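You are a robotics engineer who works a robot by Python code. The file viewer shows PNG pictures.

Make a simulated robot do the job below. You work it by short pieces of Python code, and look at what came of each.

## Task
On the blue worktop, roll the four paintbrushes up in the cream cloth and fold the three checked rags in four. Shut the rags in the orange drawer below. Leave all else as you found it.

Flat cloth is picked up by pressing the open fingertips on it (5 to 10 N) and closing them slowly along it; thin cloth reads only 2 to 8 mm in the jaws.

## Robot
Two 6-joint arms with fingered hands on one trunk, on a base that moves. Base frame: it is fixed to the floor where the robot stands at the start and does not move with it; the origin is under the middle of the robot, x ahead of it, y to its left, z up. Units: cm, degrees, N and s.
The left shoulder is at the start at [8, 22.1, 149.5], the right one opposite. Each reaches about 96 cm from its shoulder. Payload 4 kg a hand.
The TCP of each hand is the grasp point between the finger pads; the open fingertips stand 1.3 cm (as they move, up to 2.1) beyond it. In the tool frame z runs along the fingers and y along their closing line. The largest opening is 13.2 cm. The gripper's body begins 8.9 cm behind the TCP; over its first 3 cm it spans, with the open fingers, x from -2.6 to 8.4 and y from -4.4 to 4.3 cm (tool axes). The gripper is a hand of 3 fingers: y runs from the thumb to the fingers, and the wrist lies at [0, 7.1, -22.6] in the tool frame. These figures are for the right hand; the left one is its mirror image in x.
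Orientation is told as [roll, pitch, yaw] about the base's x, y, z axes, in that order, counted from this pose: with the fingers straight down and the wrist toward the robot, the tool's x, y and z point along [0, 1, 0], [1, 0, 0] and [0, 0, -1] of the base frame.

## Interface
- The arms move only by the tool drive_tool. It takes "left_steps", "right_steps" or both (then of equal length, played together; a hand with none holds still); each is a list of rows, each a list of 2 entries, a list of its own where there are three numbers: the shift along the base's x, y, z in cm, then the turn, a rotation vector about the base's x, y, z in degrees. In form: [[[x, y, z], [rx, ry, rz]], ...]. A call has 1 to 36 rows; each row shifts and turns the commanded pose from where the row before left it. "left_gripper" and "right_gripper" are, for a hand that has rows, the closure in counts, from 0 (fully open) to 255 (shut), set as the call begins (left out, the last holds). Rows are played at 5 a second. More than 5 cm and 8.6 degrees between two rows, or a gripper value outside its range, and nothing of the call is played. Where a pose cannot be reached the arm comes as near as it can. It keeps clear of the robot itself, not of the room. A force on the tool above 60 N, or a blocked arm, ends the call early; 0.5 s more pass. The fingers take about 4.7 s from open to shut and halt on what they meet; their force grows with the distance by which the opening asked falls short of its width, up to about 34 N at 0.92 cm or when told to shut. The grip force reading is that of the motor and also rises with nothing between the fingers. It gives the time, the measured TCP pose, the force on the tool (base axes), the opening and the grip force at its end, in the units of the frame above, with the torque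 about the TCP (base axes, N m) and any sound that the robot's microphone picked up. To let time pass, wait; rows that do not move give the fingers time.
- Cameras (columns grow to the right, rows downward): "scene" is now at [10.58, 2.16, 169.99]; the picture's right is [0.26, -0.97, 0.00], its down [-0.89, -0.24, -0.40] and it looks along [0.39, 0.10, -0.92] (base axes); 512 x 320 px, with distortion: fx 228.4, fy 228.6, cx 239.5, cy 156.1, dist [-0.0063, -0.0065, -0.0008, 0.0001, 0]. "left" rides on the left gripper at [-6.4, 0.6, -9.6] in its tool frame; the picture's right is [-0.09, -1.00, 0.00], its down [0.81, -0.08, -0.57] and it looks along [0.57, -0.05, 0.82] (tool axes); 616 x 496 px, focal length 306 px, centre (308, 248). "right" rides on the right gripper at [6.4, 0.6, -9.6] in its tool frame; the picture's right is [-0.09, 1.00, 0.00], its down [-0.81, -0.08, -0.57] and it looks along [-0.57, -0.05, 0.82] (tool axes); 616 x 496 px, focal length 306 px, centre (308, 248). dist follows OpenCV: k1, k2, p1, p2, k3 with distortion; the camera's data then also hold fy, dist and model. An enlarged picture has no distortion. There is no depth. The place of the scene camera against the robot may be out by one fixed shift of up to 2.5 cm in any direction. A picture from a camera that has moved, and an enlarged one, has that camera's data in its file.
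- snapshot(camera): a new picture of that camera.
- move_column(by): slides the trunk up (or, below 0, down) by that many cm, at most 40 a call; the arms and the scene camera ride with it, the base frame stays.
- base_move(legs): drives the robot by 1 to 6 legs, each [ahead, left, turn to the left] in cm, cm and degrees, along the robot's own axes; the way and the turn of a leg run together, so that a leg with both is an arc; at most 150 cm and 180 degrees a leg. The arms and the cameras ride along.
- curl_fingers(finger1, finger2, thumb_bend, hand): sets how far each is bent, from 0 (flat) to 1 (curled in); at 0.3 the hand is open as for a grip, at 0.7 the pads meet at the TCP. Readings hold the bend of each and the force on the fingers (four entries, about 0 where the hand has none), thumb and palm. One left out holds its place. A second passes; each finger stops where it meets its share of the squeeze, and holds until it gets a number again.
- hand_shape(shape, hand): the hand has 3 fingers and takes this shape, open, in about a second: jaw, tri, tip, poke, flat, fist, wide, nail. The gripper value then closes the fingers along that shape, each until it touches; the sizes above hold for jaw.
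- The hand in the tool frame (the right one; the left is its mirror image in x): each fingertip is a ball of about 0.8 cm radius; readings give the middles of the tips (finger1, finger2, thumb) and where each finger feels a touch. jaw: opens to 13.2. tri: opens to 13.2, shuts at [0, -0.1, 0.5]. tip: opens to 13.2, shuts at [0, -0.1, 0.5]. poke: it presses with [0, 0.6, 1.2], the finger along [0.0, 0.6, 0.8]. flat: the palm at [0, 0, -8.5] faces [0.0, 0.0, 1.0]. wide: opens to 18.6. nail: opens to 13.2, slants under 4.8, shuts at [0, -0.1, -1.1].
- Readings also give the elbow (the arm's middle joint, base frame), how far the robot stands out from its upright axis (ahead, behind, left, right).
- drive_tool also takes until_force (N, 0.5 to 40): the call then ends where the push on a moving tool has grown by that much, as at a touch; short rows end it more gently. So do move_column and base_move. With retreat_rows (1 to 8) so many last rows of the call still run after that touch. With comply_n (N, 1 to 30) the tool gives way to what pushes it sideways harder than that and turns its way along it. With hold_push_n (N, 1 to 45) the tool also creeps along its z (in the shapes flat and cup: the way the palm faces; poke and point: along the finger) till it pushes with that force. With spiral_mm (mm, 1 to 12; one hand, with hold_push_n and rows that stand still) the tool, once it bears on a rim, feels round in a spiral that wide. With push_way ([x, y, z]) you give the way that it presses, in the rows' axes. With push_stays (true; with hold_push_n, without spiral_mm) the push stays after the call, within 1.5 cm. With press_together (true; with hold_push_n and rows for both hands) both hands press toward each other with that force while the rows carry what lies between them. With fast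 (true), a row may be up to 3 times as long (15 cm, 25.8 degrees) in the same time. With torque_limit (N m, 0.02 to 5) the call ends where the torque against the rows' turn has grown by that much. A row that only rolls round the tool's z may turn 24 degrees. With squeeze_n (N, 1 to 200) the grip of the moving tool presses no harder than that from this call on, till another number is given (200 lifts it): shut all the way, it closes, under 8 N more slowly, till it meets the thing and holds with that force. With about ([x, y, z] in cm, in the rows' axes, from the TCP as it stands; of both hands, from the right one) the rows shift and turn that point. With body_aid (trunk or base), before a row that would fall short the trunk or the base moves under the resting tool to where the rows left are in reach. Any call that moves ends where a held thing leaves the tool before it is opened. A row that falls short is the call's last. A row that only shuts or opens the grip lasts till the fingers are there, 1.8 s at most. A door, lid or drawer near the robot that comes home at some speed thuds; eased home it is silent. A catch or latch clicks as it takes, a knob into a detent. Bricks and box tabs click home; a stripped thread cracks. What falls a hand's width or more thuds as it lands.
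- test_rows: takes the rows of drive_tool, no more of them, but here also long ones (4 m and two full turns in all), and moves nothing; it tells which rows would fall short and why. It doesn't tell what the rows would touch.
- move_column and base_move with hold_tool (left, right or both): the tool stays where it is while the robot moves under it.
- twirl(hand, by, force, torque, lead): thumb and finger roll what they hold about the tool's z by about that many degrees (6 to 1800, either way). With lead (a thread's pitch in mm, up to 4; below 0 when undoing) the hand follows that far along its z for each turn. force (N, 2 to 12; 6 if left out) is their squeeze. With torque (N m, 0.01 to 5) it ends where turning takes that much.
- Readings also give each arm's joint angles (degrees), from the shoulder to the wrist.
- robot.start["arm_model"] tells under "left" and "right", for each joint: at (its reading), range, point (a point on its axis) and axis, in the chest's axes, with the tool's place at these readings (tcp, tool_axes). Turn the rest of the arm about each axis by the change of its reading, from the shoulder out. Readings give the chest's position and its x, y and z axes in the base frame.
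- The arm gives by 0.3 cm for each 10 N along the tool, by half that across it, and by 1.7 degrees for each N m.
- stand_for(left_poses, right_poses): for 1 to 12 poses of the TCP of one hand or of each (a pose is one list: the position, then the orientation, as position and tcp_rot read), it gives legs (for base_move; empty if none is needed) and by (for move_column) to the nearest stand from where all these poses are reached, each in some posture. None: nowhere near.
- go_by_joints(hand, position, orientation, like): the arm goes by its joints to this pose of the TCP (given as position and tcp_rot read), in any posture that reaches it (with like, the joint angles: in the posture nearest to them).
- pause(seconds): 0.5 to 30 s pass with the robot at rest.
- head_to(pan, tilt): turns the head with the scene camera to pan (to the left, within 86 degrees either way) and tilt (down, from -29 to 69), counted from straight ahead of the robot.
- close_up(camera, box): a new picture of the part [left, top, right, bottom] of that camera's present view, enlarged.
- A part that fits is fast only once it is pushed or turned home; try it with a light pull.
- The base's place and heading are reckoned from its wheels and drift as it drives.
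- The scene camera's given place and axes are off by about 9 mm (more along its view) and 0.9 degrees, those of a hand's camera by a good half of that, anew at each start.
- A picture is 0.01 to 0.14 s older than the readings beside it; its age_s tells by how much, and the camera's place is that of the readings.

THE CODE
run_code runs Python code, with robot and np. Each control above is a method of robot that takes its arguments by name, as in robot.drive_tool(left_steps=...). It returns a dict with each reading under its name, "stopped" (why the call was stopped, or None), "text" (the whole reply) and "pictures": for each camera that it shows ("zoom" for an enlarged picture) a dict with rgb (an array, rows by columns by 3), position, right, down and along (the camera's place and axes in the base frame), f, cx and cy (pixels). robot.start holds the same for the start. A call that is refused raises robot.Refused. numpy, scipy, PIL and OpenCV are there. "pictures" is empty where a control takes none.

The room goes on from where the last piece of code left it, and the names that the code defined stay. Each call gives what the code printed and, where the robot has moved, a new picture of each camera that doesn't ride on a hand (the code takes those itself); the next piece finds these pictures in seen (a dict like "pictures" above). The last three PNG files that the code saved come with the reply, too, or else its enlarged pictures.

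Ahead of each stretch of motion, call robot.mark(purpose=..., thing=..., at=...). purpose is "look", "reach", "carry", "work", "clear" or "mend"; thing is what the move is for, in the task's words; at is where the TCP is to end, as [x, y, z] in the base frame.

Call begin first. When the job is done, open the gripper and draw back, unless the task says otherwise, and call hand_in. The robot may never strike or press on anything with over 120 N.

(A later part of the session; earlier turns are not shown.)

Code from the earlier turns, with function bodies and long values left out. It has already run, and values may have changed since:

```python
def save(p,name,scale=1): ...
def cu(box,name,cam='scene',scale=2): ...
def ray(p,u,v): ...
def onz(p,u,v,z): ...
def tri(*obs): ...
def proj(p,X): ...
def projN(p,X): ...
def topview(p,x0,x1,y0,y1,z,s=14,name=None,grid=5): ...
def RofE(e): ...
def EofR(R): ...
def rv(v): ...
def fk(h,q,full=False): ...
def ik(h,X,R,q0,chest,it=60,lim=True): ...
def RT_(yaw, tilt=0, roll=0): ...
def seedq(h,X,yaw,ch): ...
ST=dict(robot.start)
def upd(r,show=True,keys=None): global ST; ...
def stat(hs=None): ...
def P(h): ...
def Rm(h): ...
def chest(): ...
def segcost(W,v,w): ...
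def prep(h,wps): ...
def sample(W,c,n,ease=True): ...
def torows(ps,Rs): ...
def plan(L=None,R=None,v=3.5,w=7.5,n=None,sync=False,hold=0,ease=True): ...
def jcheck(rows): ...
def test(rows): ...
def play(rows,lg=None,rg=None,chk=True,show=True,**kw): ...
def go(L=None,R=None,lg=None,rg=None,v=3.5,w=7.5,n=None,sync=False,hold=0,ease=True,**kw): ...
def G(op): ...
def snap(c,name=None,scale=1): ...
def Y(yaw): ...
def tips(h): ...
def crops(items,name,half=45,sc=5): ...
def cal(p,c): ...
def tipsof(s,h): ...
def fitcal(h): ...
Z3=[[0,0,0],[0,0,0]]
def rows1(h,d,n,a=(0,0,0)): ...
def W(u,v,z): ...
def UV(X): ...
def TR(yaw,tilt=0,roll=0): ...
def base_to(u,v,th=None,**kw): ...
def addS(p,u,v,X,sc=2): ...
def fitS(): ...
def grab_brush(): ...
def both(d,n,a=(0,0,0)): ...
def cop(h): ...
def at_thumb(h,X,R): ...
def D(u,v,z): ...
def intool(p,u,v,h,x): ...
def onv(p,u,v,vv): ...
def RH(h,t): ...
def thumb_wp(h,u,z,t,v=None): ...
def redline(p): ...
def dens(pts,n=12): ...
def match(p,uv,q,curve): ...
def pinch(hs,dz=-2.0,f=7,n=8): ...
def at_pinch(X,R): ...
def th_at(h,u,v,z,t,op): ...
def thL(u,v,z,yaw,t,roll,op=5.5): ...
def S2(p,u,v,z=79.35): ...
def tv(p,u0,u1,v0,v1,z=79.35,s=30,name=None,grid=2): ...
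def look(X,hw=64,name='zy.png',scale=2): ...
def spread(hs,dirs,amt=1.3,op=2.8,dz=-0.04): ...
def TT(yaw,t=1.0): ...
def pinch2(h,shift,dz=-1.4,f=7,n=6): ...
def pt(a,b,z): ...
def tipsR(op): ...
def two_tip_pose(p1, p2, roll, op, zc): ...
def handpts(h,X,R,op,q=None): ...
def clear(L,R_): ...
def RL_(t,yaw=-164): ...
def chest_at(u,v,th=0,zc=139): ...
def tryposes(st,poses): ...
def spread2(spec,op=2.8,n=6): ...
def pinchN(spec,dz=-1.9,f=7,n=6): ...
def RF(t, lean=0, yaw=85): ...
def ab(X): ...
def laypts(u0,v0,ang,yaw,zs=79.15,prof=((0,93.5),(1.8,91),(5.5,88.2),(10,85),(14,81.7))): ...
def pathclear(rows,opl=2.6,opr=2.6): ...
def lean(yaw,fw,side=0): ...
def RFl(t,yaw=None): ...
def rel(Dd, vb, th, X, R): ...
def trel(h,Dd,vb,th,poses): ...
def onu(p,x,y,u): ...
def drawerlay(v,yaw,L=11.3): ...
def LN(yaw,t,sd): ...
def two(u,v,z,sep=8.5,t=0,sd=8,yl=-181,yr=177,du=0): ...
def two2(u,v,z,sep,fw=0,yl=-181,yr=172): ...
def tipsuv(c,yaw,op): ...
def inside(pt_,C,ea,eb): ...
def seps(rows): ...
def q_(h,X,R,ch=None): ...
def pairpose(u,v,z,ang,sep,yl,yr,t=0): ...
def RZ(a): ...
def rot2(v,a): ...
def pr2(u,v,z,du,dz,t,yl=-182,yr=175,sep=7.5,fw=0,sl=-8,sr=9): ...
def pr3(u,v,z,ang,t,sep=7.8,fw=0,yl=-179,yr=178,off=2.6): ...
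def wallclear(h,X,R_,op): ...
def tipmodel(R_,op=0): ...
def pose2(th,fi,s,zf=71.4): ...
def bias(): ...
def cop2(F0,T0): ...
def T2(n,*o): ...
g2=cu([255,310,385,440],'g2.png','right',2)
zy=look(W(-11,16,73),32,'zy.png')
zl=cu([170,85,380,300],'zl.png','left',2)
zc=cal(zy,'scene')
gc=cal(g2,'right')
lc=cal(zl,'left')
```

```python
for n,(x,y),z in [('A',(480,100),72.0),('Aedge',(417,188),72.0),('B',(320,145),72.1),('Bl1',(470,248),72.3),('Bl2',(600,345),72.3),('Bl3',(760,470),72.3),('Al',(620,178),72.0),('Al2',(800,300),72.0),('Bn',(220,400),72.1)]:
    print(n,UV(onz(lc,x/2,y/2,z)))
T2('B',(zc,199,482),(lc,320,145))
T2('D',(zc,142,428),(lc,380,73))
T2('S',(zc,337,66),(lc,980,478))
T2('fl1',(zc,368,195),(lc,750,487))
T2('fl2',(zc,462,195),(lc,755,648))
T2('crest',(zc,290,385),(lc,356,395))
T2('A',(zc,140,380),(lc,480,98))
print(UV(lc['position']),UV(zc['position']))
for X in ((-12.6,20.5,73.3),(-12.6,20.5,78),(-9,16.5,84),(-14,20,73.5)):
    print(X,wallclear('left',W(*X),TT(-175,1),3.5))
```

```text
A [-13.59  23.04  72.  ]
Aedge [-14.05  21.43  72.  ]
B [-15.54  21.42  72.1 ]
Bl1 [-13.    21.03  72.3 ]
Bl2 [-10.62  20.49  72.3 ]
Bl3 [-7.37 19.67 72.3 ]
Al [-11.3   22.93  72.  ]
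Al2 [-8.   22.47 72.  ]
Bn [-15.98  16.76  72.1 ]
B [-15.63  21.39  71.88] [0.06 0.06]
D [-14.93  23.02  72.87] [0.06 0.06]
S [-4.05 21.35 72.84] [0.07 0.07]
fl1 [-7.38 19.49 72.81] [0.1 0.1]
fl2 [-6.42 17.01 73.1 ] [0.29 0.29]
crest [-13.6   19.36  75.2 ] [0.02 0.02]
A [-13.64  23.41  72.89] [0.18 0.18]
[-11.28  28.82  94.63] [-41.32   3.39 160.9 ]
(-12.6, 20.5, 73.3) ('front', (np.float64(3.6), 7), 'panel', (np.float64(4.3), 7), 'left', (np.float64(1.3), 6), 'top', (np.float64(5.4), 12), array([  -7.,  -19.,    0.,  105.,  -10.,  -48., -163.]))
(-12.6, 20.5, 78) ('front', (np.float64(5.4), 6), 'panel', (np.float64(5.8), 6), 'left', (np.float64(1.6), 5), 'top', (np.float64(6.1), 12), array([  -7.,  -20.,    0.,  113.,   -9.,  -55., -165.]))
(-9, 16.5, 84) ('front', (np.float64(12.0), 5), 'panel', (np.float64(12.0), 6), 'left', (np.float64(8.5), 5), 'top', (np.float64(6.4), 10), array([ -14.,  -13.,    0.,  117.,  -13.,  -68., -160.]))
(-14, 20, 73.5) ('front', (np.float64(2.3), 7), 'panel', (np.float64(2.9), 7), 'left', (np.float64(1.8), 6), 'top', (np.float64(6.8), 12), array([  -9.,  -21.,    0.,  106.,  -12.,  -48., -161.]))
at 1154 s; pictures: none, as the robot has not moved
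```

```python
for yaw in (-95,-103,-115):
    for X in ((-12.6,18.9,73.2),(-12.6,18.9,77),(-9,14,84),(-9,13,88),(-14.5,17,73.3)):
        print(yaw,X,wallclear('left',W(*X),TT(yaw,1),3.1))
print('view from',UV(ST['right_position']))
```

```text
-95 (-12.6, 18.9, 73.2) ('front', (np.float64(5.1), 21), 'panel', (np.float64(4.7), 21), 'left', (np.float64(-0.4), 12), 'top', (np.float64(9.6), 15), array([-19.,  -7.,   0.,  94., -38., -97., -77.]))
-95 (-12.6, 18.9, 77) ('front', (np.float64(7.6), 6), 'panel', (np.float64(7.9), 21), 'left', (np.float64(1.2), 11), 'top', (np.float64(10.0), 1), array([ -19.,   -8.,    0.,  101.,  -38., -102.,  -81.]))
-95 (-9, 14, 84) ('front', (np.float64(13.1), 5), 'panel', (np.float64(13.4), 5), 'left', (np.float64(9.2), 10), 'top', (np.float64(7.7), 0), array([ -24.,    0.,    0.,  104.,  -40., -114.,  -84.]))
-95 (-9, 13, 88) ('front', (np.float64(15.4), 5), 'panel', (np.float64(15.4), 5), 'left', (np.float64(12.8), 10), 'top', (np.float64(10.3), 0), array([ -26.,    2.,    0.,  109.,  -42., -119.,  -88.]))
-95 (-14.5, 17, 73.3) ('front', (np.float64(4.5), 21), 'panel', (np.float64(3.8), 21), 'left', (np.float64(0.6), 12), 'top', (np.float64(11.5), 15), array([-24.,  -9.,   0.,  96., -37., -99., -74.]))
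-103 (-12.6, 18.9, 73.2) ('front', (np.float64(5.1), 21), 'panel', (np.float64(4.7), 21), 'left', (np.float64(-0.4), 12), 'top', (np.float64(9.4), 15), array([-20.,  -9.,   0.,  96., -39., -92., -83.]))
-103 (-12.6, 18.9, 77) ('front', (np.float64(7.1), 6), 'panel', (np.float64(7.7), 6), 'left', (np.float64(1.3), 11), 'top', (np.float64(9.7), 12), array([-20.,  -9.,   0., 103., -39., -97., -87.]))
-103 (-9, 14, 84) ('front', (np.float64(12.8), 5), 'panel', (np.float64(13.1), 5), 'left', (np.float64(9.2), 10), 'top', (np.float64(8.0), 0), array([ -25.,   -1.,    0.,  106.,  -41., -109.,  -90.]))
-103 (-9, 13, 88) ('front', (np.float64(15.2), 5), 'panel', (np.float64(15.2), 5), 'left', (np.float64(12.9), 10), 'top', (np.float64(10.5), 0), array([ -26.,    1.,    0.,  111.,  -42., -115.,  -94.]))
-103 (-14.5, 17, 73.3) ('front', (np.float64(4.5), 21), 'panel', (np.float64(3.8), 21), 'left', (np.float64(0.7), 12), 'top', (np.float64(11.2), 15), array([-24., -10.,   0.,  98., -38., -95., -79.]))
-115 (-12.6, 18.9, 73.2) ('front', (np.float64(5.3), 21), 'panel', (np.float64(5.0), 21), 'left', (np.float64(-0.4), 12), 'top', (np.float64(8.4), 12), array([-20., -11.,   0.,  98., -39., -84., -92.]))
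-115 (-12.6, 18.9, 77) ('front', (np.float64(6.4), 6), 'panel', (np.float64(7.0), 6), 'left', (np.float64(1.4), 11), 'top', (np.float64(8.7), 12), array([-20., -12.,   0., 105., -39., -89., -96.]))
-115 (-9, 14, 84) ('front', (np.float64(12.5), 5), 'panel', (np.float64(12.8), 5), 'left', (np.float64(9.4), 10), 'top', (np.float64(7.7), 10), array([ -25.,   -3.,    0.,  108.,  -40., -102., -100.]))
-115 (-9, 13, 88) ('front', (np.float64(14.9), 5), 'panel', (np.float64(14.9), 5), 'left', (np.float64(13.0), 10), 'top', (np.float64(10.2), 10), array([ -26.,   -1.,    0.,  113.,  -41., -108., -103.]))
-115 (-14.5, 17, 73.3) ('front', (np.float64(3.7), 7), 'panel', (np.float64(3.9), 21), 'left', (np.float64(1.0), 12), 'top', (np.float64(10.3), 12), array([-24., -13.,   0.,  99., -39., -87., -89.]))
view from [-14.97 -13.97  89.02]
at 1154 s; pictures: none, as the robot has not moved
```

```python
robot.mark(purpose='mend',thing='yellow rag',at=W(-14.9,10.4,73.5).tolist())
R0=TT(-160,-8)
rows=plan(L=[(W(-12.5,16.5,80.5),R0),(W(-14.3,14.2,77),R0),(W(-14.3,14.2,74.7),R0)])
print(min(pathclear(rows)),wallclear('left',W(-14.3,14.2,73.3),R0,.6),wallclear('left',W(-14.9,10.4,73.3),TT(-148,-8),.6))
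play(rows,lg=G(.7))
play(rows1('left',[0,0,-1.8],5),until_force=3.5)
print(UV(P('left')),[UV(t) for t in tips('left')])
g3=cu([255,290,405,440],'g2.png','right',1.5)
```

```text
16.3 ('front', (np.float64(2.1), 7), 'panel', (np.float64(2.9), 7), 'left', (np.float64(5.4), 21), 'top', (np.float64(9.0), 12), array([ -31.,  -21.,    0.,  104.,  -44.,  -57., -113.])) ('front', (np.float64(1.7), 7), 'panel', (np.float64(2.5), 7), 'left', (np.float64(8.7), 21), 'top', (np.float64(9.9), 12), array([-41., -15.,   0.,  99., -48., -74., -97.]))
t1156.1 L p[29.39, 40.09, 74.69] r[-0.2, 8.1, -165.9] F[0.1, -0.3, 1.5] op0.73 gf0.0 ff[0.0, 0.0, 0.0, 0.1, 0.0, 0.0] q[-32, -21, 0, 106, -43, -59, -114]
  > left joints allow a turn about the tool's z of: [30.0, -90.0]
t1157.8 L p[29.42, 40.05, 73.37] r[-0.1, 8.0, -165.9] F[0.6, -0.5, 3.0] op0.71 gf0.2 ff[0.0, 0.1, 0.0, 0.0, 0.1, 0.0] q[-32, -21, 0, 104, -44, -58, -112]
STOPPED: stopped in row 5 (left hand): the force on the tool changed by as much as was asked; the commanded pose now lies on the row's line, as far along as the tool got
  > left joints allow a turn about the tool's z of: [30.0, -90.0]
  > stopped in row 5 (left hand): the force on the tool changed by as much as was asked; the commanded pose now lies on the row's line, as far along as the tool got
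[-14.34  14.19  73.37] [array([-15.71,  15.04,  72.69]), array([-14.9 ,  12.81,  72.66]), array([-13.08,  14.62,  73.18])]
at 1158 s; pictures: scene, g2.png
```

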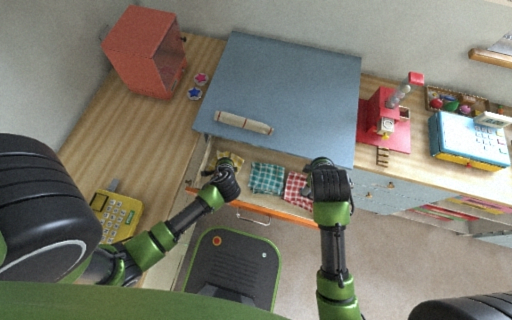

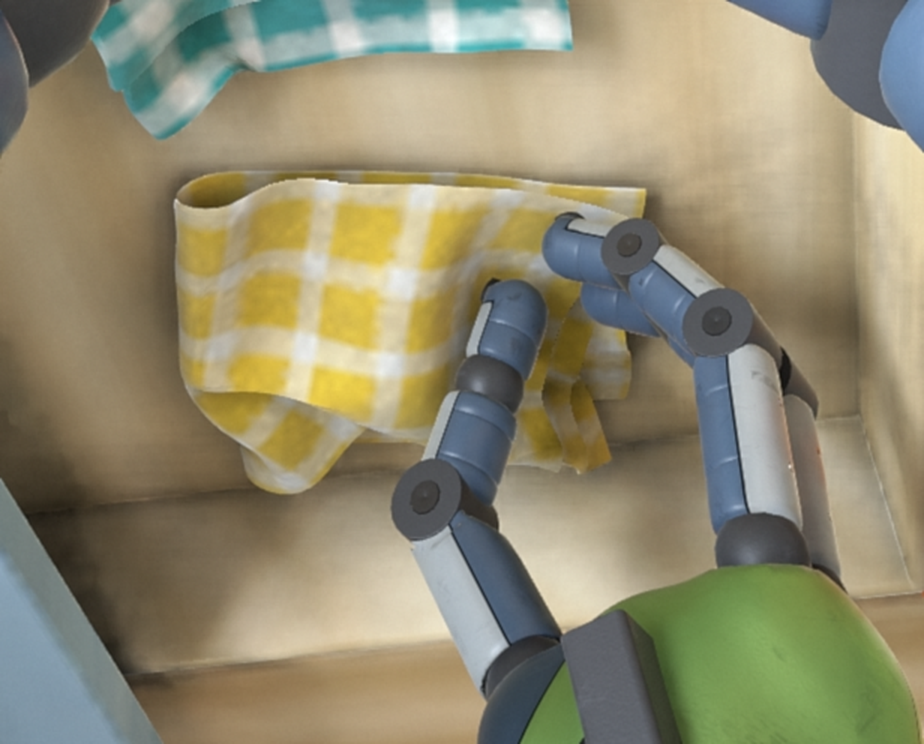

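```python
z0=UV(P('left'))[2]
rows=plan(L=[(W(-14.8,10.5,z0),TT(-148,-8))],v=.6,w=2,n=8)
play(rows,hold_push_n=3.5)
print(UV(P('left')))
robot.mark(purpose='mend',thing='yellow rag',at=W(-14.8,13,80).tolist())
go(L=[(W(-14.8,10.5,76.5),TT(-146,-6)),(W(-14.8,13,80),TT(-100,0))])
g3=cu([255,290,405,440],'g2.png','right',2)
zl=cu([170,85,440,330],'zl.png','left',2)
zy=look(W(-11,14,73),32,'zy.png')
```

```text
t1160.0 L p[28.63, 36.47, 73.31] r[-0.1, 8.3, -153.3] F[1.1, 1.0, 5.0] op0.73 gf0.0 ff[0.0, 0.1, 0.1, 0.0, 0.1, 0.1] q[-41, -15, 0, 99, -48, -74, -97]
  > left joints allow a turn about the tool's z of: [50.0, -70.0]
[-14.78  10.55  73.31]
t1162.5 L p[28.87, 38.86, 79.89] r[0.1, -0.2, -105.6] F[0.4, -0.3, 1.0] op0.73 gf0.2 ff[0.0, 0.0, 0.0, 0.1, 0.1, 0.0] q[-32, -8, 0, 106, -39, -110, -78]
  > left joints allow a turn about the tool's z of: [90.0, -10.0]
at 1162 s; pictures: scene, g2.png, zl.png, zy.png
```

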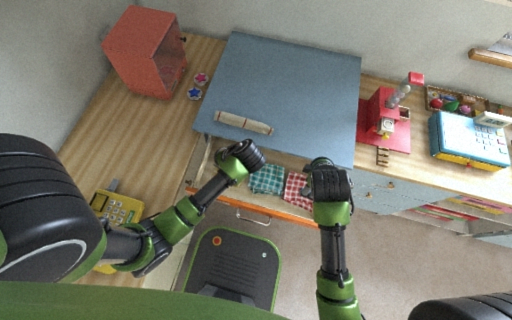

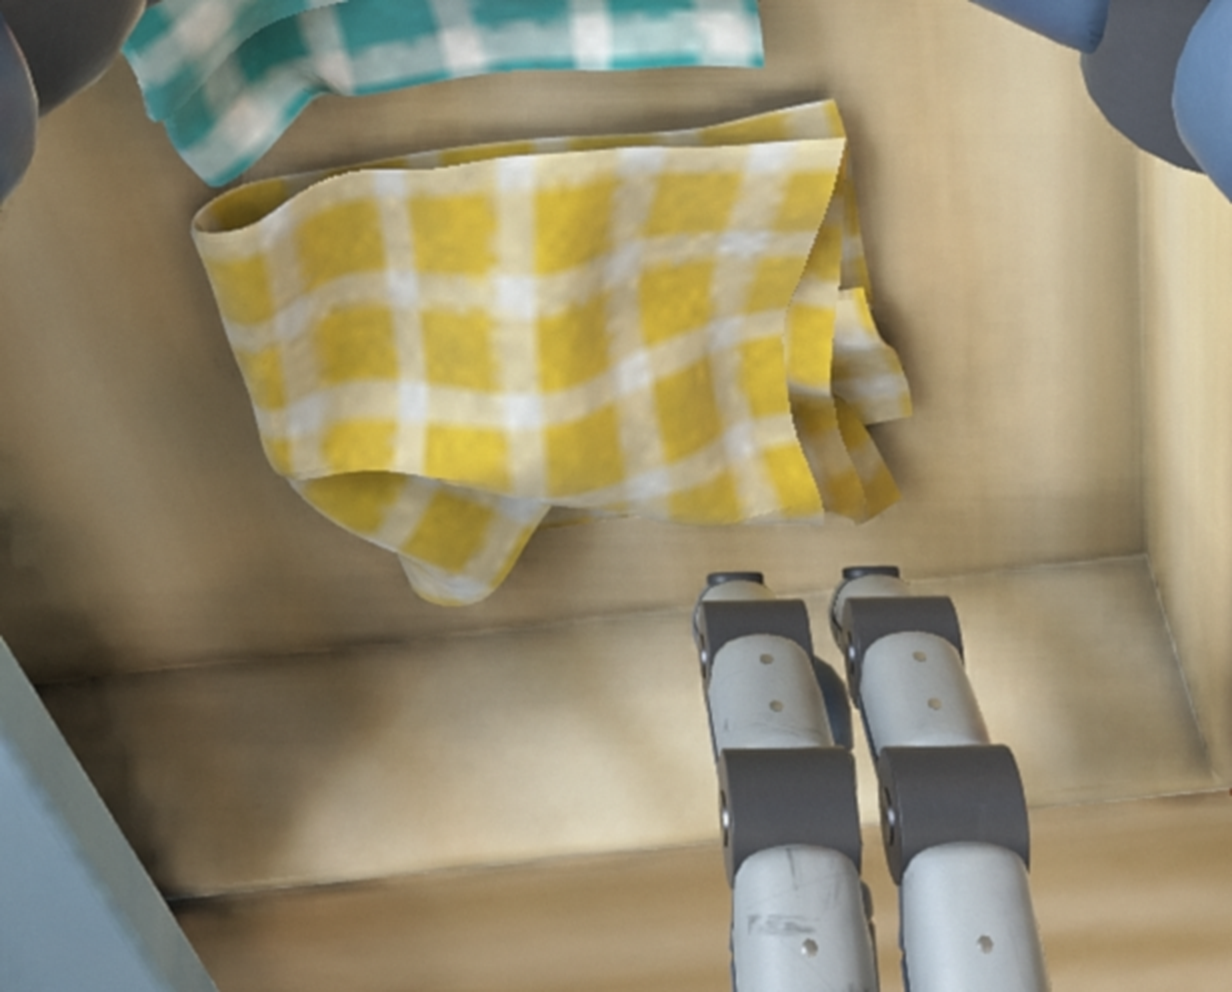

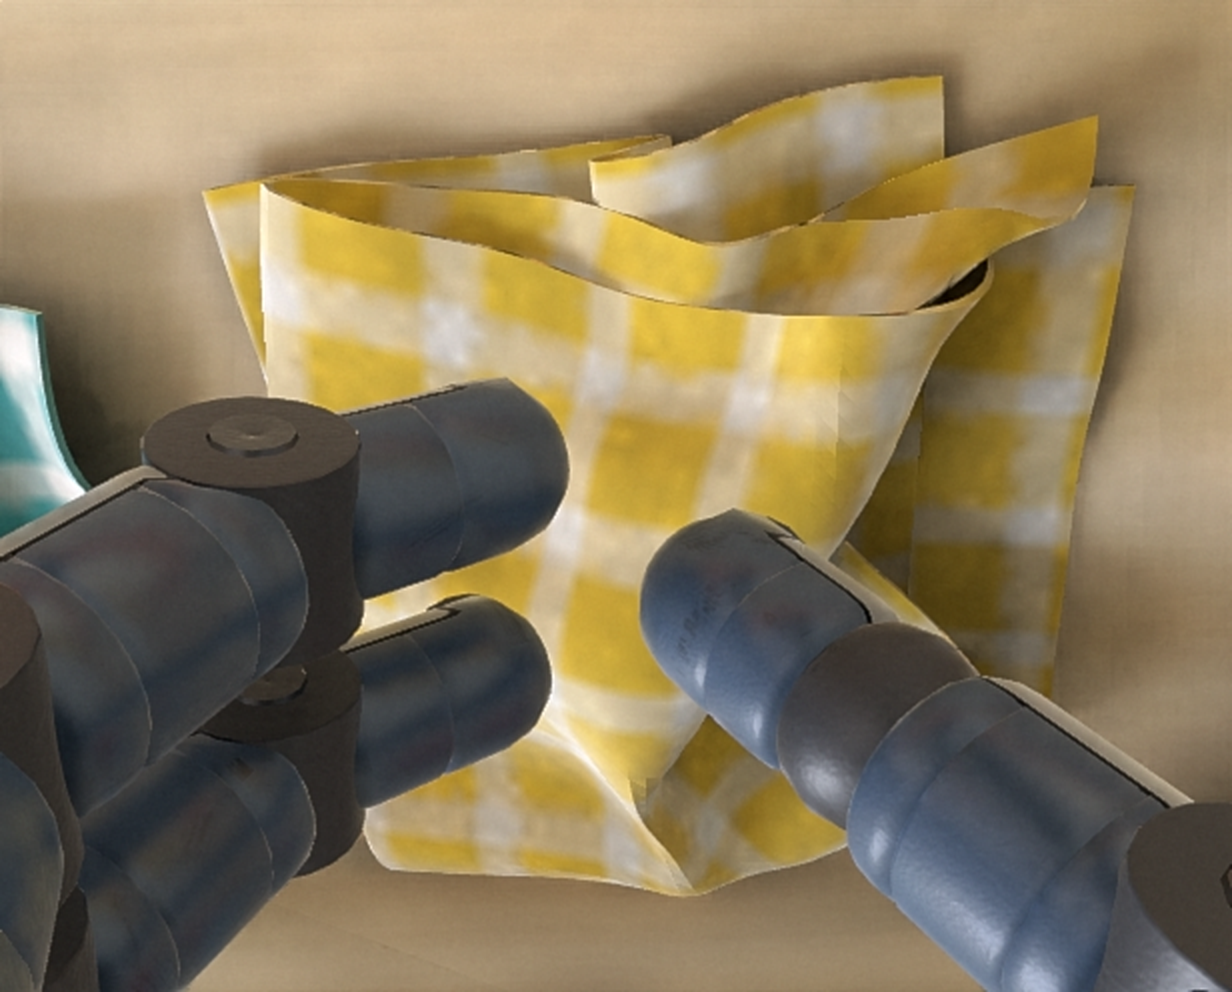

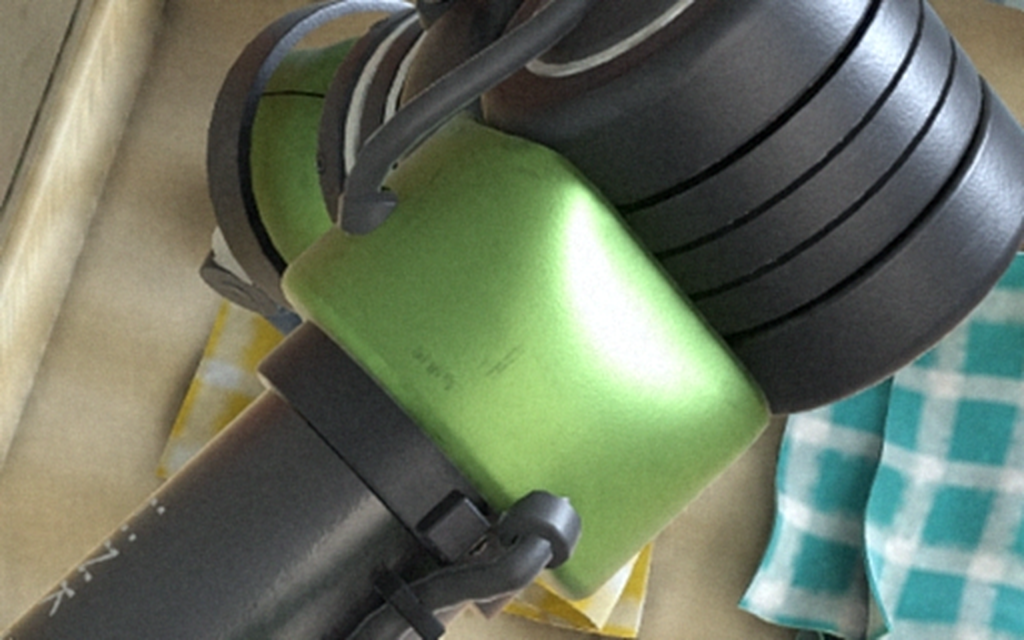

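```python
gc=cal(g3,'right'); lc=cal(zl,'left')
T2('E',(lc,203,192),(gc,834,99))
T2('F',(lc,263,185),(gc,846,137))
T2('B',(lc,942,76),(gc,911,415))
T2('D',(lc,1098,116),(gc,900,497))
T2('x11',(lc,452,325),(gc,738,243))
T2('x21',(lc,603,372),(gc,725,333))
T2('x31',(lc,755,392),(gc,742,443))
T2('e3',(lc,765,314),(gc,792,428))
T2('crest',(lc,900,314),(gc,823,513))
T2('Dcrest',(lc,990,210),(gc,862,522))
T2('x32',(lc,718,525),(gc,650,490))
T2('kink',(lc,690,893),(gc,283,475))
print('A',UV(onz(lc,1134/2,186/2,71.9)))
for z in (72.5,73,73.5,74): print('C',z,UV(onz(lc,988/2,258/2,z)))
```

```text
E [-16.94   7.51  72.17] [0.08 0.08]
F [-17.04   8.39  72.33] [0.05 0.05]
B [-17.65  17.4   72.16] [0.09 0.09]
D [-17.17  19.24  72.84] [0.1 0.1]
x11 [-14.85  10.68  72.49] [0.2 0.2]
x21 [-14.23  12.77  72.94] [0.14 0.14]
x31 [-14.22  14.85  74.  ] [0.17 0.17]
e3 [-15.21  15.    73.72] [0.13 0.13]
crest [-15.49  16.57  74.68] [0.08 0.08]
Dcrest [-16.38  17.7   74.21] [0.23 0.23]
x32 [-12.54  14.32  74.98] [0.39 0.39]
kink [-5.12 13.55 74.29] [0.16 0.16]
A [-16.11  20.13  71.9 ]
C 72.5 [-15.47  18.09  72.5 ]
C 73 [-15.63  17.97  73.  ]
C 73.5 [-15.8   17.84  73.5 ]
C 74 [-15.97  17.72  74.  ]
at 1162 s; pictures: none, as the robot has not moved
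```

```python
cp,cR=chest(); print(cp)
def HT(yaw,tilt):  # tilt>0: far end of the pleat goes down
    R_=TT(yaw,1); return R_@rv([0,tilt,0])
print(UV(W(0,0,0)+HT(-95,30)@np.array([0,0,1.]))-UV(W(0,0,0)))
for dz in (0,8,14):
    ch=(cp+np.array([0,0,dz]),cR)
    print('dz',dz,'pinch',q_('left',(-14.2,16.8,73.2),TT(-95,1),ch))
    for yaw,tl in ((-95,0),(-110,0),(-110,20),(-130,25),(-150,35),(-170,40)):
        for s in (1,-1):
            R_=HT(yaw,s*tl); zz=UV(W(0,0,0)+R_[:,2])-UV(W(0,0,0))
            if tl==0 and s<0: continue
            print('   ',yaw,s*tl,zz.round(2),q_('left',(-11,14,87),R_,ch))
```

```text
[ -9.29  30.76 139.01]
[ 0.5  -0.06 -0.87]
dz 0 pinch (array([-24.,  -8.,   0.,  96., -37., -99., -73.]), 0.0)
    -95 0 [-0.   -0.02 -1.  ] (array([ -26.,   -1.,    0.,  112.,  -42., -119.,  -87.]), 0.0)
    -110 0 [-0.01 -0.02 -1.  ] (array([ -26.,   -4.,    0.,  114.,  -41., -110.,  -98.]), 0.0)
    -110 20 [ 0.32 -0.13 -0.94] (array([-28., -16.,   0., 123., -41., -93., -82.]), 0.0)
    -110 -20 [-0.33  0.1  -0.94] (array([ -25.,    7.,    0.,   99.,  -44., -121., -111.]), 0.0)
    -130 25 [ 0.31 -0.28 -0.91] (array([-21., -23.,   0., 127., -31., -71., -98.]), 0.0)
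    -130 -25 [-0.33  0.26 -0.91] (array([ -29.,    6.,    0.,  100.,  -47., -112., -126.]), 0.0)
    -150 35 [ 0.27 -0.5  -0.82] (array([  -3.,  -27.,    0.,  126.,    1.,  -49., -134.]), 0.0)
    -150 -35 [-0.3   0.49 -0.82] (array([ -35.,    5.,    0.,   97.,  -52., -105., -142.]), 0.0)
    -170 40 [ 0.1  -0.64 -0.77] (array([  10.,  -21.,    0.,  120.,   35.,  -58., -172.]), 0.0)
    -170 -40 [-0.12  0.63 -0.77] (array([ -40.,   -0.,    0.,  101.,  -53.,  -95., -153.]), 0.0)
dz 8 pinch (array([-24.,  -5.,   0.,  78., -36., -88., -65.]), 0.0)
    -95 0 [-0.   -0.02 -1.  ] (array([ -26.,   -3.,    0.,  100.,  -38., -108.,  -78.]), 0.0)
    -110 0 [-0.01 -0.02 -1.  ] (array([-26.,  -6.,   0., 102., -39., -99., -89.]), 0.0)
    -110 20 [ 0.32 -0.13 -0.94] (array([-28., -17.,   0., 110., -42., -83., -73.]), 0.0)
    -110 -20 [-0.33  0.1  -0.94] (array([ -25.,    6.,    0.,   87.,  -40., -111., -101.]), 0.0)
    -130 25 [ 0.31 -0.28 -0.91] (array([-21., -23.,   0., 113., -34., -59., -90.]), 0.0)
    -130 -25 [-0.33  0.26 -0.91] (array([ -29.,    5.,    0.,   87.,  -44., -103., -116.]), 0.0)
    -150 35 [ 0.27 -0.5  -0.82] (array([  -3.,  -26.,    0.,  112.,    2.,  -36., -134.]), 0.0)
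    -150 -35 [-0.3   0.49 -0.82] (array([ -35.,    5.,    0.,   84.,  -50.,  -97., -131.]), 0.0)
    -170 40 [ 0.1  -0.64 -0.77] (array([   9.,  -20.,    0.,  106.,   41.,  -47., -182.]), 0.0)
    -170 -40 [-0.12  0.63 -0.77] (array([ -40.,    0.,    0.,   87.,  -53.,  -87., -143.]), 0.0)
dz 14 pinch (array([-24.,   0.,   0.,  61., -37., -79., -58.]), 0.0)
    -95 0 [-0.   -0.02 -1.  ] (array([ -26.,   -2.,    0.,   89.,  -37., -100.,  -72.]), 0.0)
    -110 0 [-0.01 -0.02 -1.  ] (array([-26.,  -5.,   0.,  92., -39., -92., -83.]), 0.0)
    -110 20 [ 0.32 -0.13 -0.94] (array([-28., -16.,   0.,  99., -43., -76., -66.]), 0.0)
    -110 -20 [-0.33  0.1  -0.94] (array([ -25.,    8.,    0.,   75.,  -38., -103.,  -94.]), 0.0)
    -130 25 [ 0.31 -0.28 -0.91] (array([-21., -21.,   0., 102., -38., -52., -83.]), 0.0)
    -130 -25 [-0.33  0.26 -0.91] (array([ -29.,    7.,    0.,   75.,  -43.,  -96., -109.]), 0.0)
    -150 35 [ 0.27 -0.5  -0.82] (array([  -3.,  -23.,    0.,  100.,    2.,  -26., -135.]), 0.0)
    -150 -35 [-0.3   0.49 -0.82] (array([ -35.,    7.,    0.,   71.,  -49.,  -90., -123.]), 0.0)
    -170 40 [ 0.1  -0.64 -0.77] (array([   9.,  -18.,    0.,   94.,   49.,  -40., -192.]), 0.0)
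    -170 -40 [-0.12  0.63 -0.77] (array([ -40.,    3.,    0.,   74.,  -54.,  -81., -134.]), 0.0)
at 1162 s; pictures: none, as the robot has not moved
```

```python
robot.mark(purpose='mend',thing='yellow rag',at=W(-14.2,16.6,73.3).tolist())
R0=TT(-95,5)
print(wallclear('left',W(-14.2,16.6,73.1),R0,3.1))
rows=plan(L=[(W(-14.2,16.6,78.3),R0),(W(-14.2,16.6,74.3),R0)],v=2,w=4,n=7)
play(rows,lg=G(3.1))
zl=cu([170,120,440,350],'zl.png','left',1.5)
g3=cu([255,290,405,440],'g2.png','right',1.5)
print([UV(t) for t in tips('left')])
```

```text
('front', (np.float64(4.4), 21), 'panel', (np.float64(3.7), 21), 'left', (np.float64(0.5), 12), 'top', (np.float64(11.0), 15), array([-21.,  -9.,   0.,  97., -34., -97., -75.]))
t1164.4 L p[29.74, 42.4, 74.27] r[-0.1, -5.0, -100.6] F[0.1, -0.6, 1.4] op3.08 gf0.1 ff[0.1, 0.1, 0.0, 0.1, 0.1, 0.0] q[-22, -10, 0, 99, -34, -99, -76]
  > left joints allow a turn about the tool's z of: [90.0, -30.0]
[array([-15.73,  14.3 ,  73.88]), array([-13.29,  14.01,  73.93]), array([-14.04,  18.97,  73.66])]
at 1164 s; pictures: scene, zl.png, g2.png
```

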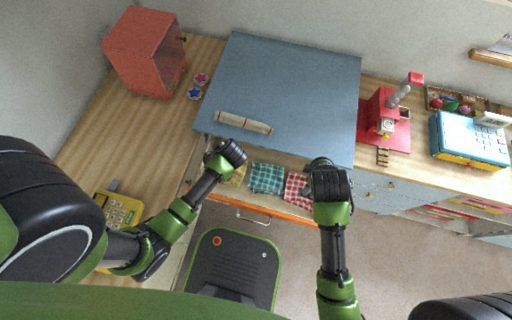

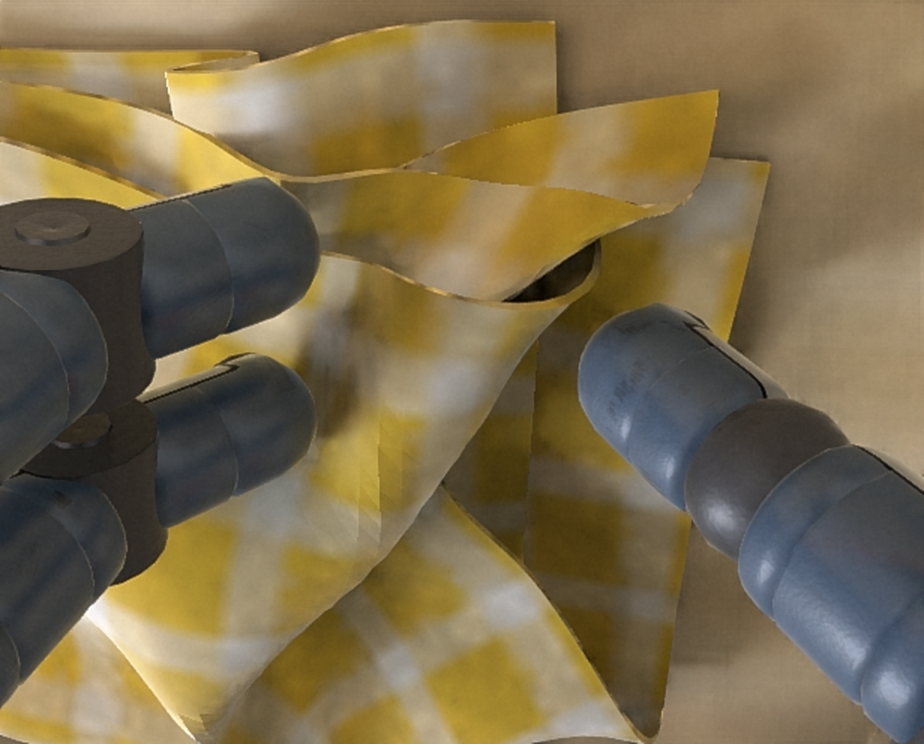

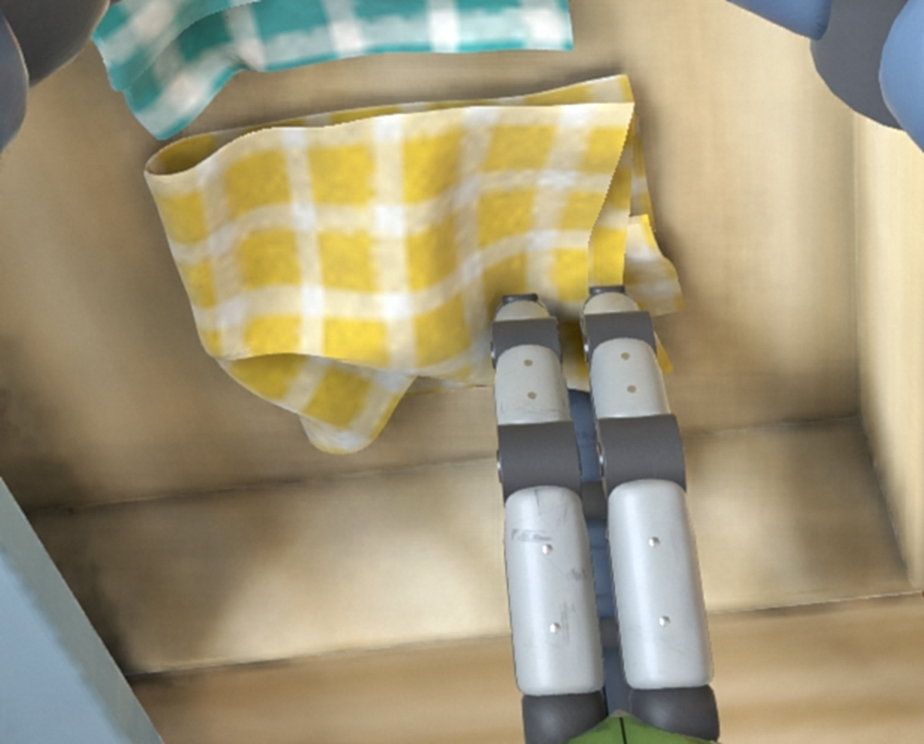

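```python
T0=np.array(ST['left_wrist_torque']);F0=np.array(ST['left_force']);print(T0,F0)
play(rows1('left',D(.35,0,-1.5),5),until_force=4,show=False)
play({'left':[Z3]*4},hold_push_n=7,chk=False)
print('cop',cop('left'),UV(P('left')),[UV(t) for t in tips('left')],ST['left_wrist_torque'])
print({k:v for k,v in ST.items() if k.startswith('left') and 'touch' in k})
zl=cu([170,120,440,350],'zl.png','left',1.5)
```

```text
[0.05 0.03 0.02] [ 0.1 -0.6  1.4]
STOPPED: stopped in row 5 (left hand): the force on the tool changed by as much as was asked; the commanded pose now lies on the row's line, as far along as the tool got
  > left joints allow a turn about the tool's z of: [90.0, -30.0]
  > stopped in row 5 (left hand): the force on the tool changed by as much as was asked; the commanded pose now lies on the row's line, as far along as the tool got
t1167.1 L p[30.02, 42.35, 73.21] r[0.0, -5.2, -100.6] F[0.3, 0.3, 5.4] op3.02 gf0.0 ff[0.0, 0.0, 0.0, 0.0, 0.1, 0.0] q[-22, -9, 0, 97, -34, -98, -75]
  > left joints allow a turn about the tool's z of: [90.0, -30.0]
cop (array([0.27, 0.33, 5.4 ]), array([-0.8 , -0.15])) [-13.97  16.54  73.21] [array([-15.42,  14.28,  72.94]), array([-12.97,  14.12,  72.98]), array([-13.76,  18.95,  72.59])] [0.0, 0.04, 0.02]
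{'left_touch': [None, [1.26, 0.19, 1.07], None]}
at 1167 s; pictures: scene, zl.png
```

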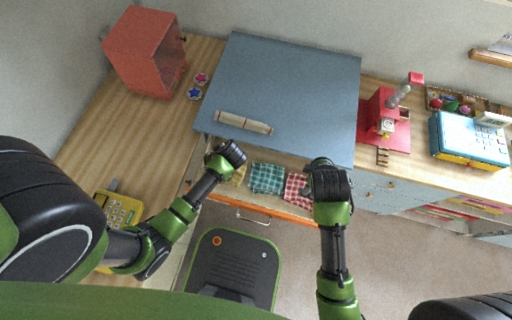

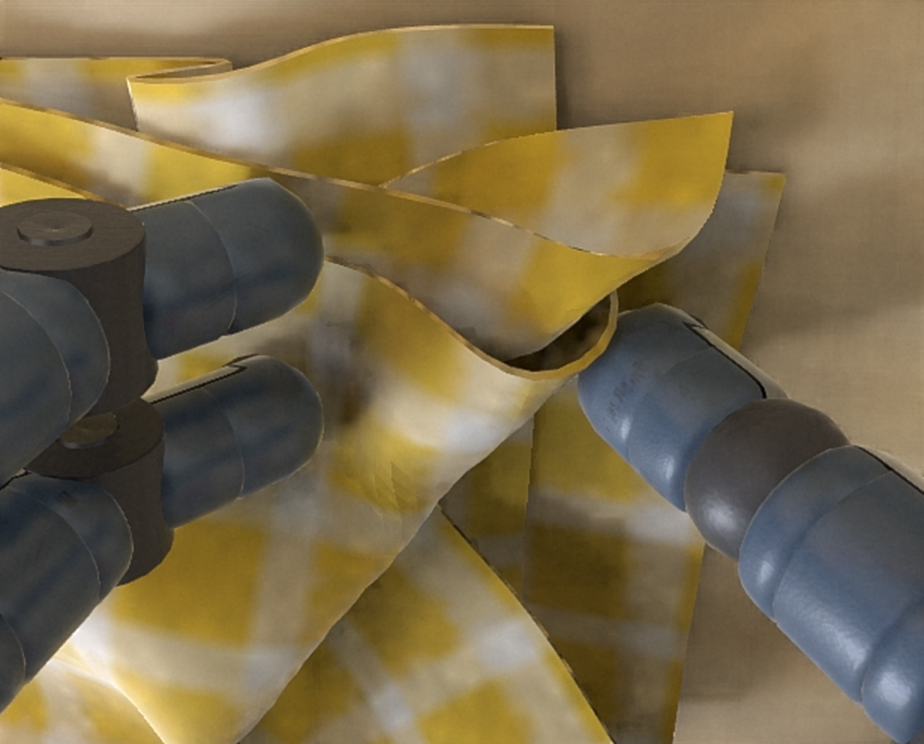

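```python
def tiltrows(h,dt,shift,n):
    ax=Rm(h)@np.array([-1.,0,0])
    return {h:[[list(np.array(shift)/n),list(ax*dt/n)] for _ in range(n)]}
rows=tiltrows('left',4.2,D(0,-.5,-.15),3); rows['left']+=[Z3]*3
play(rows,hold_push_n=7.5,chk=False)
dT=(np.array(ST['left_wrist_torque'])-T0)*100; dF=np.array(ST['left_force'])-F0
print(UV(P('left')),[UV(t) for t in tips('left')],dT,dF,'cop v',(dT[0]-1.3*dF[1])/dF[2],'u',-(dT[1]+1.3*dF[0])/dF[2],ST['left_touch'])
print(wallclear('left',P('left'),Rm('left'),3.0))
```

```text
t1169.0 L p[30.02, 41.97, 73.31] r[0.0, -9.1, -100.6] F[0.4, 0.5, 8.3] op3.02 gf0.0 ff[0.1, 0.0, 0.0, 0.1, 0.0, 0.0] q[-19, -10, 0, 98, -30, -96, -77]
  > left joints allow a turn about the tool's z of: [80.0, -30.0]
[-13.93  16.16  73.31] [array([-15.32,  14.01,  73.13]), array([-12.93,  13.66,  73.14]), array([-13.68,  18.42,  72.5 ])] [14. -4. -6.] [0.3 1.1 6.9] cop v 1.8217391304347827 u 0.5231884057971014 [None, [1.26, 0.19, 1.07], None]
('front', (np.float64(4.7), 21), 'panel', (np.float64(4.0), 21), 'left', (np.float64(0.6), 12), 'top', (np.float64(10.7), 15), array([-19.,  -9.,   0.,  98., -30., -96., -77.]))
at 1169 s; pictures: scene
```

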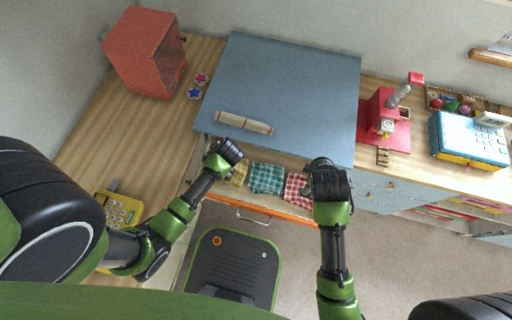

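```python
rows=tiltrows('left',-1.4,D(0,0,-.05),2); rows['left']+=[Z3]*2
play(rows,hold_push_n=8,chk=False,show=False)
dT=(np.array(ST['left_wrist_torque'])-T0)*100; dF=np.array(ST['left_force'])-F0
cv=(dT[0]-1.3*dF[1])/dF[2]; print([UV(t) for t in tips('left')],dF,'cop v',cv)
if abs(cv)<1.7:
    rows=tiltrows('left',4.0,D(0,-.5,0),6); rows['left']+=[Z3]*3
    play(rows,lg=255,hold_push_n=8,squeeze_n=7,chk=False)
    print([UV(t) for t in tips('left')])
zl=cu([170,120,440,350],'zl.png','left',1.5)
g3=cu([255,290,405,440],'g2.png','right',1.5)
```

```text
> left joints allow a turn about the tool's z of: [80.0, -30.0]
[array([-15.36,  13.83,  73.13]), array([-13.02,  13.53,  73.09]), array([-13.72,  18.41,  72.55])] [0.8 0.6 6.7] cop v 1.8238805970149257
at 1170 s; pictures: scene, zl.png, g2.png
```

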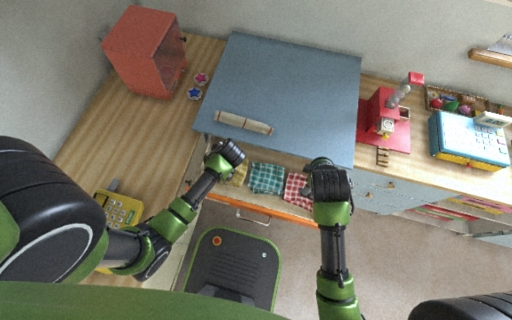

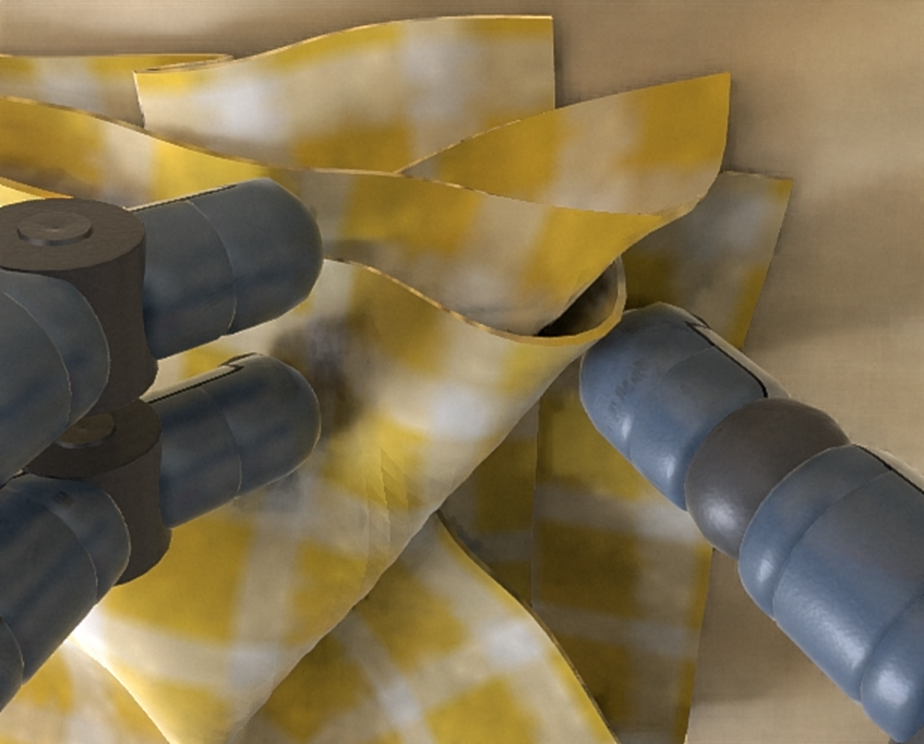

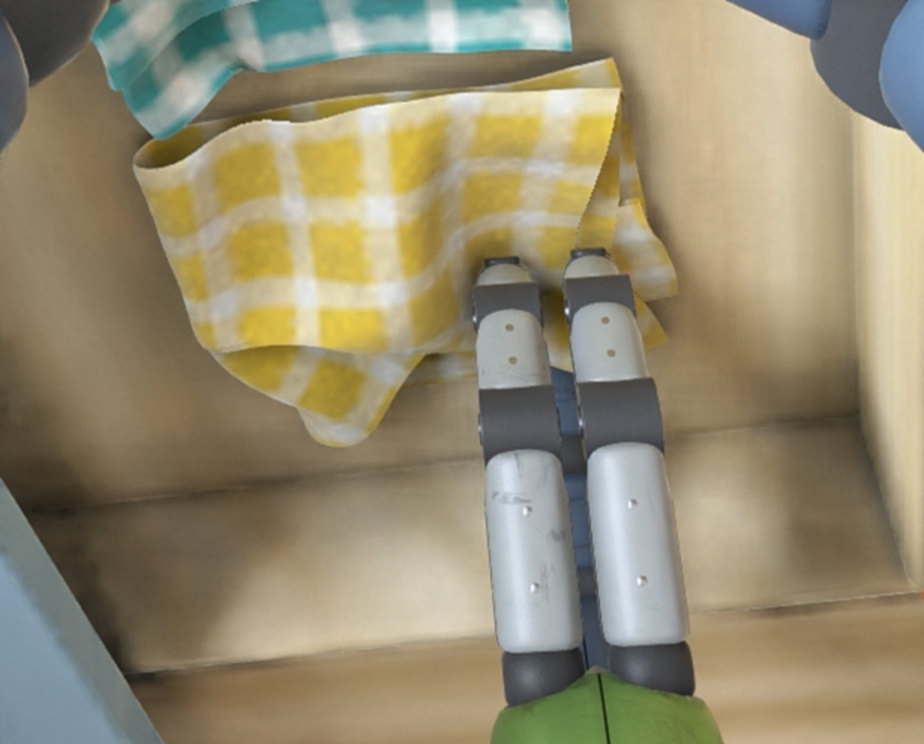

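```python
rows=tiltrows('left',-1.7,D(0,0.1,-.08),2); rows['left']+=[Z3]*2
play(rows,hold_push_n=8,chk=False,show=False)
dT=(np.array(ST['left_wrist_torque'])-T0)*100; dF=np.array(ST['left_force'])-F0
cv=(dT[0]-1.3*dF[1])/dF[2]; print([UV(t) for t in tips('left')],dF,'cop v',cv,ST['left_tcp_rot'])
if abs(cv)<1.6:
    rows=tiltrows('left',3.8,D(0,-.2,0),6); rows['left']+=[Z3]*3
    play(rows,lg=255,hold_push_n=8,squeeze_n=7,chk=False)
    print([UV(t) for t in tips('left')])
zl=cu([170,120,440,350],'zl.png','left',1.5)
g3=cu([255,290,405,440],'g2.png','right',1.5)
```

```text
> left joints allow a turn about the tool's z of: [90.0, -30.0]
[array([-15.35,  13.88,  72.78]), array([-12.93,  13.58,  72.85]), array([-13.69,  18.52,  72.51])] [ 0.5 -1.1  5.7] cop v -0.6263157894736843 [0.3, -6.2, -100.7]
t1173.7 L p[29.95, 41.83, 73.21] r[0.0, -9.9, -100.5] F[-0.6, 0.0, 7.4] op0.0 gf7.1 ff[0.1, 0.0, 0.0, 0.1, 0.0, 0.1] q[-19, -10, 0, 98, -29, -96, -77]
  > left joints allow a turn about the tool's z of: [80.0, -40.0]
[array([-15.2 ,  15.43,  72.7 ]), array([-12.94,  14.83,  72.76]), array([-13.9 ,  17.01,  72.69])]
at 1174 s; pictures: scene, zl.png, g2.png
```

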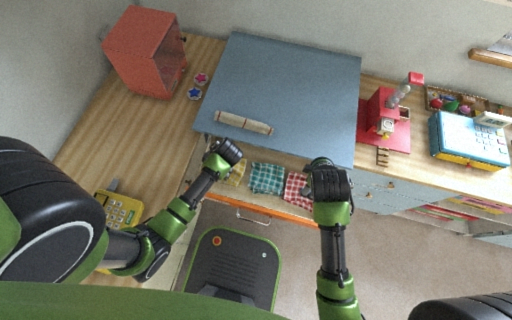

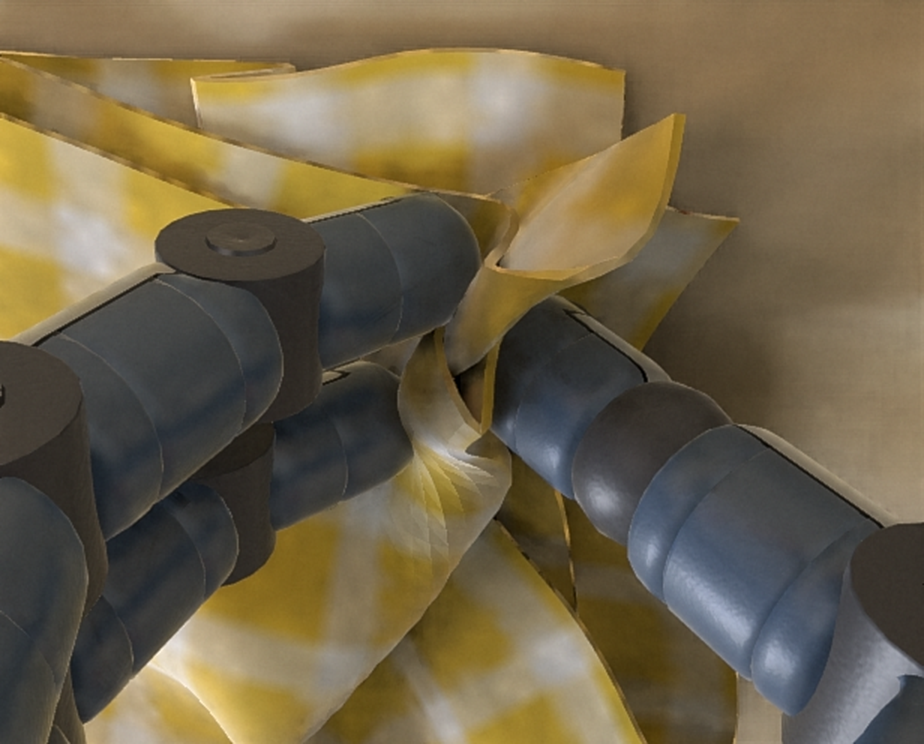

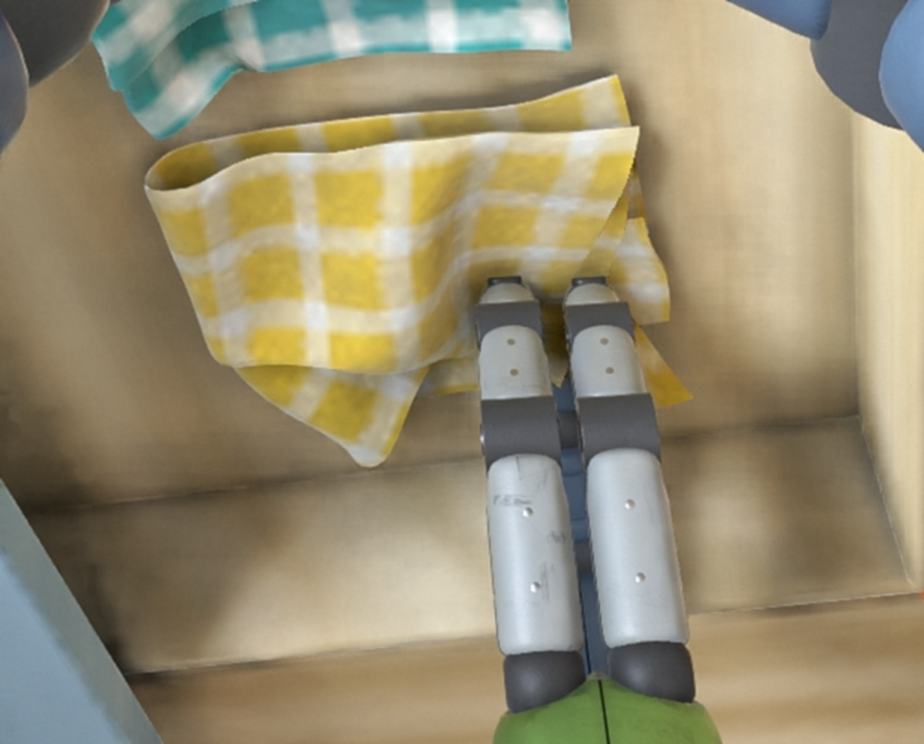

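```python
play({'left':[Z3]*2},lg=255,squeeze_n=18,chk=False,show=False)
robot.mark(purpose='mend',thing='yellow rag',at=W(-13,15.8,76.4).tolist())
play(rows1('left',D(.8,-.2,3.1),4))
zl=cu([150,100,460,350],'zl.png','left',1.5)
g3=cu([255,290,405,440],'g2.png','right',2)
```

```text
> left joints allow a turn about the tool's z of: [80.0, -40.0]
t1175.6 L p[30.73, 41.55, 76.12] r[0.0, -9.8, -100.5] F[0.0, -0.3, 0.8] op0.0 gf18.2 ff[0.0, 0.0, 0.1, 0.0, 0.1, 0.0] q[-19, -9, 0, 102, -30, -100, -79]
  > left joints allow a turn about the tool's z of: [80.0, -20.0]
at 1176 s; pictures: scene, zl.png, g2.png
```

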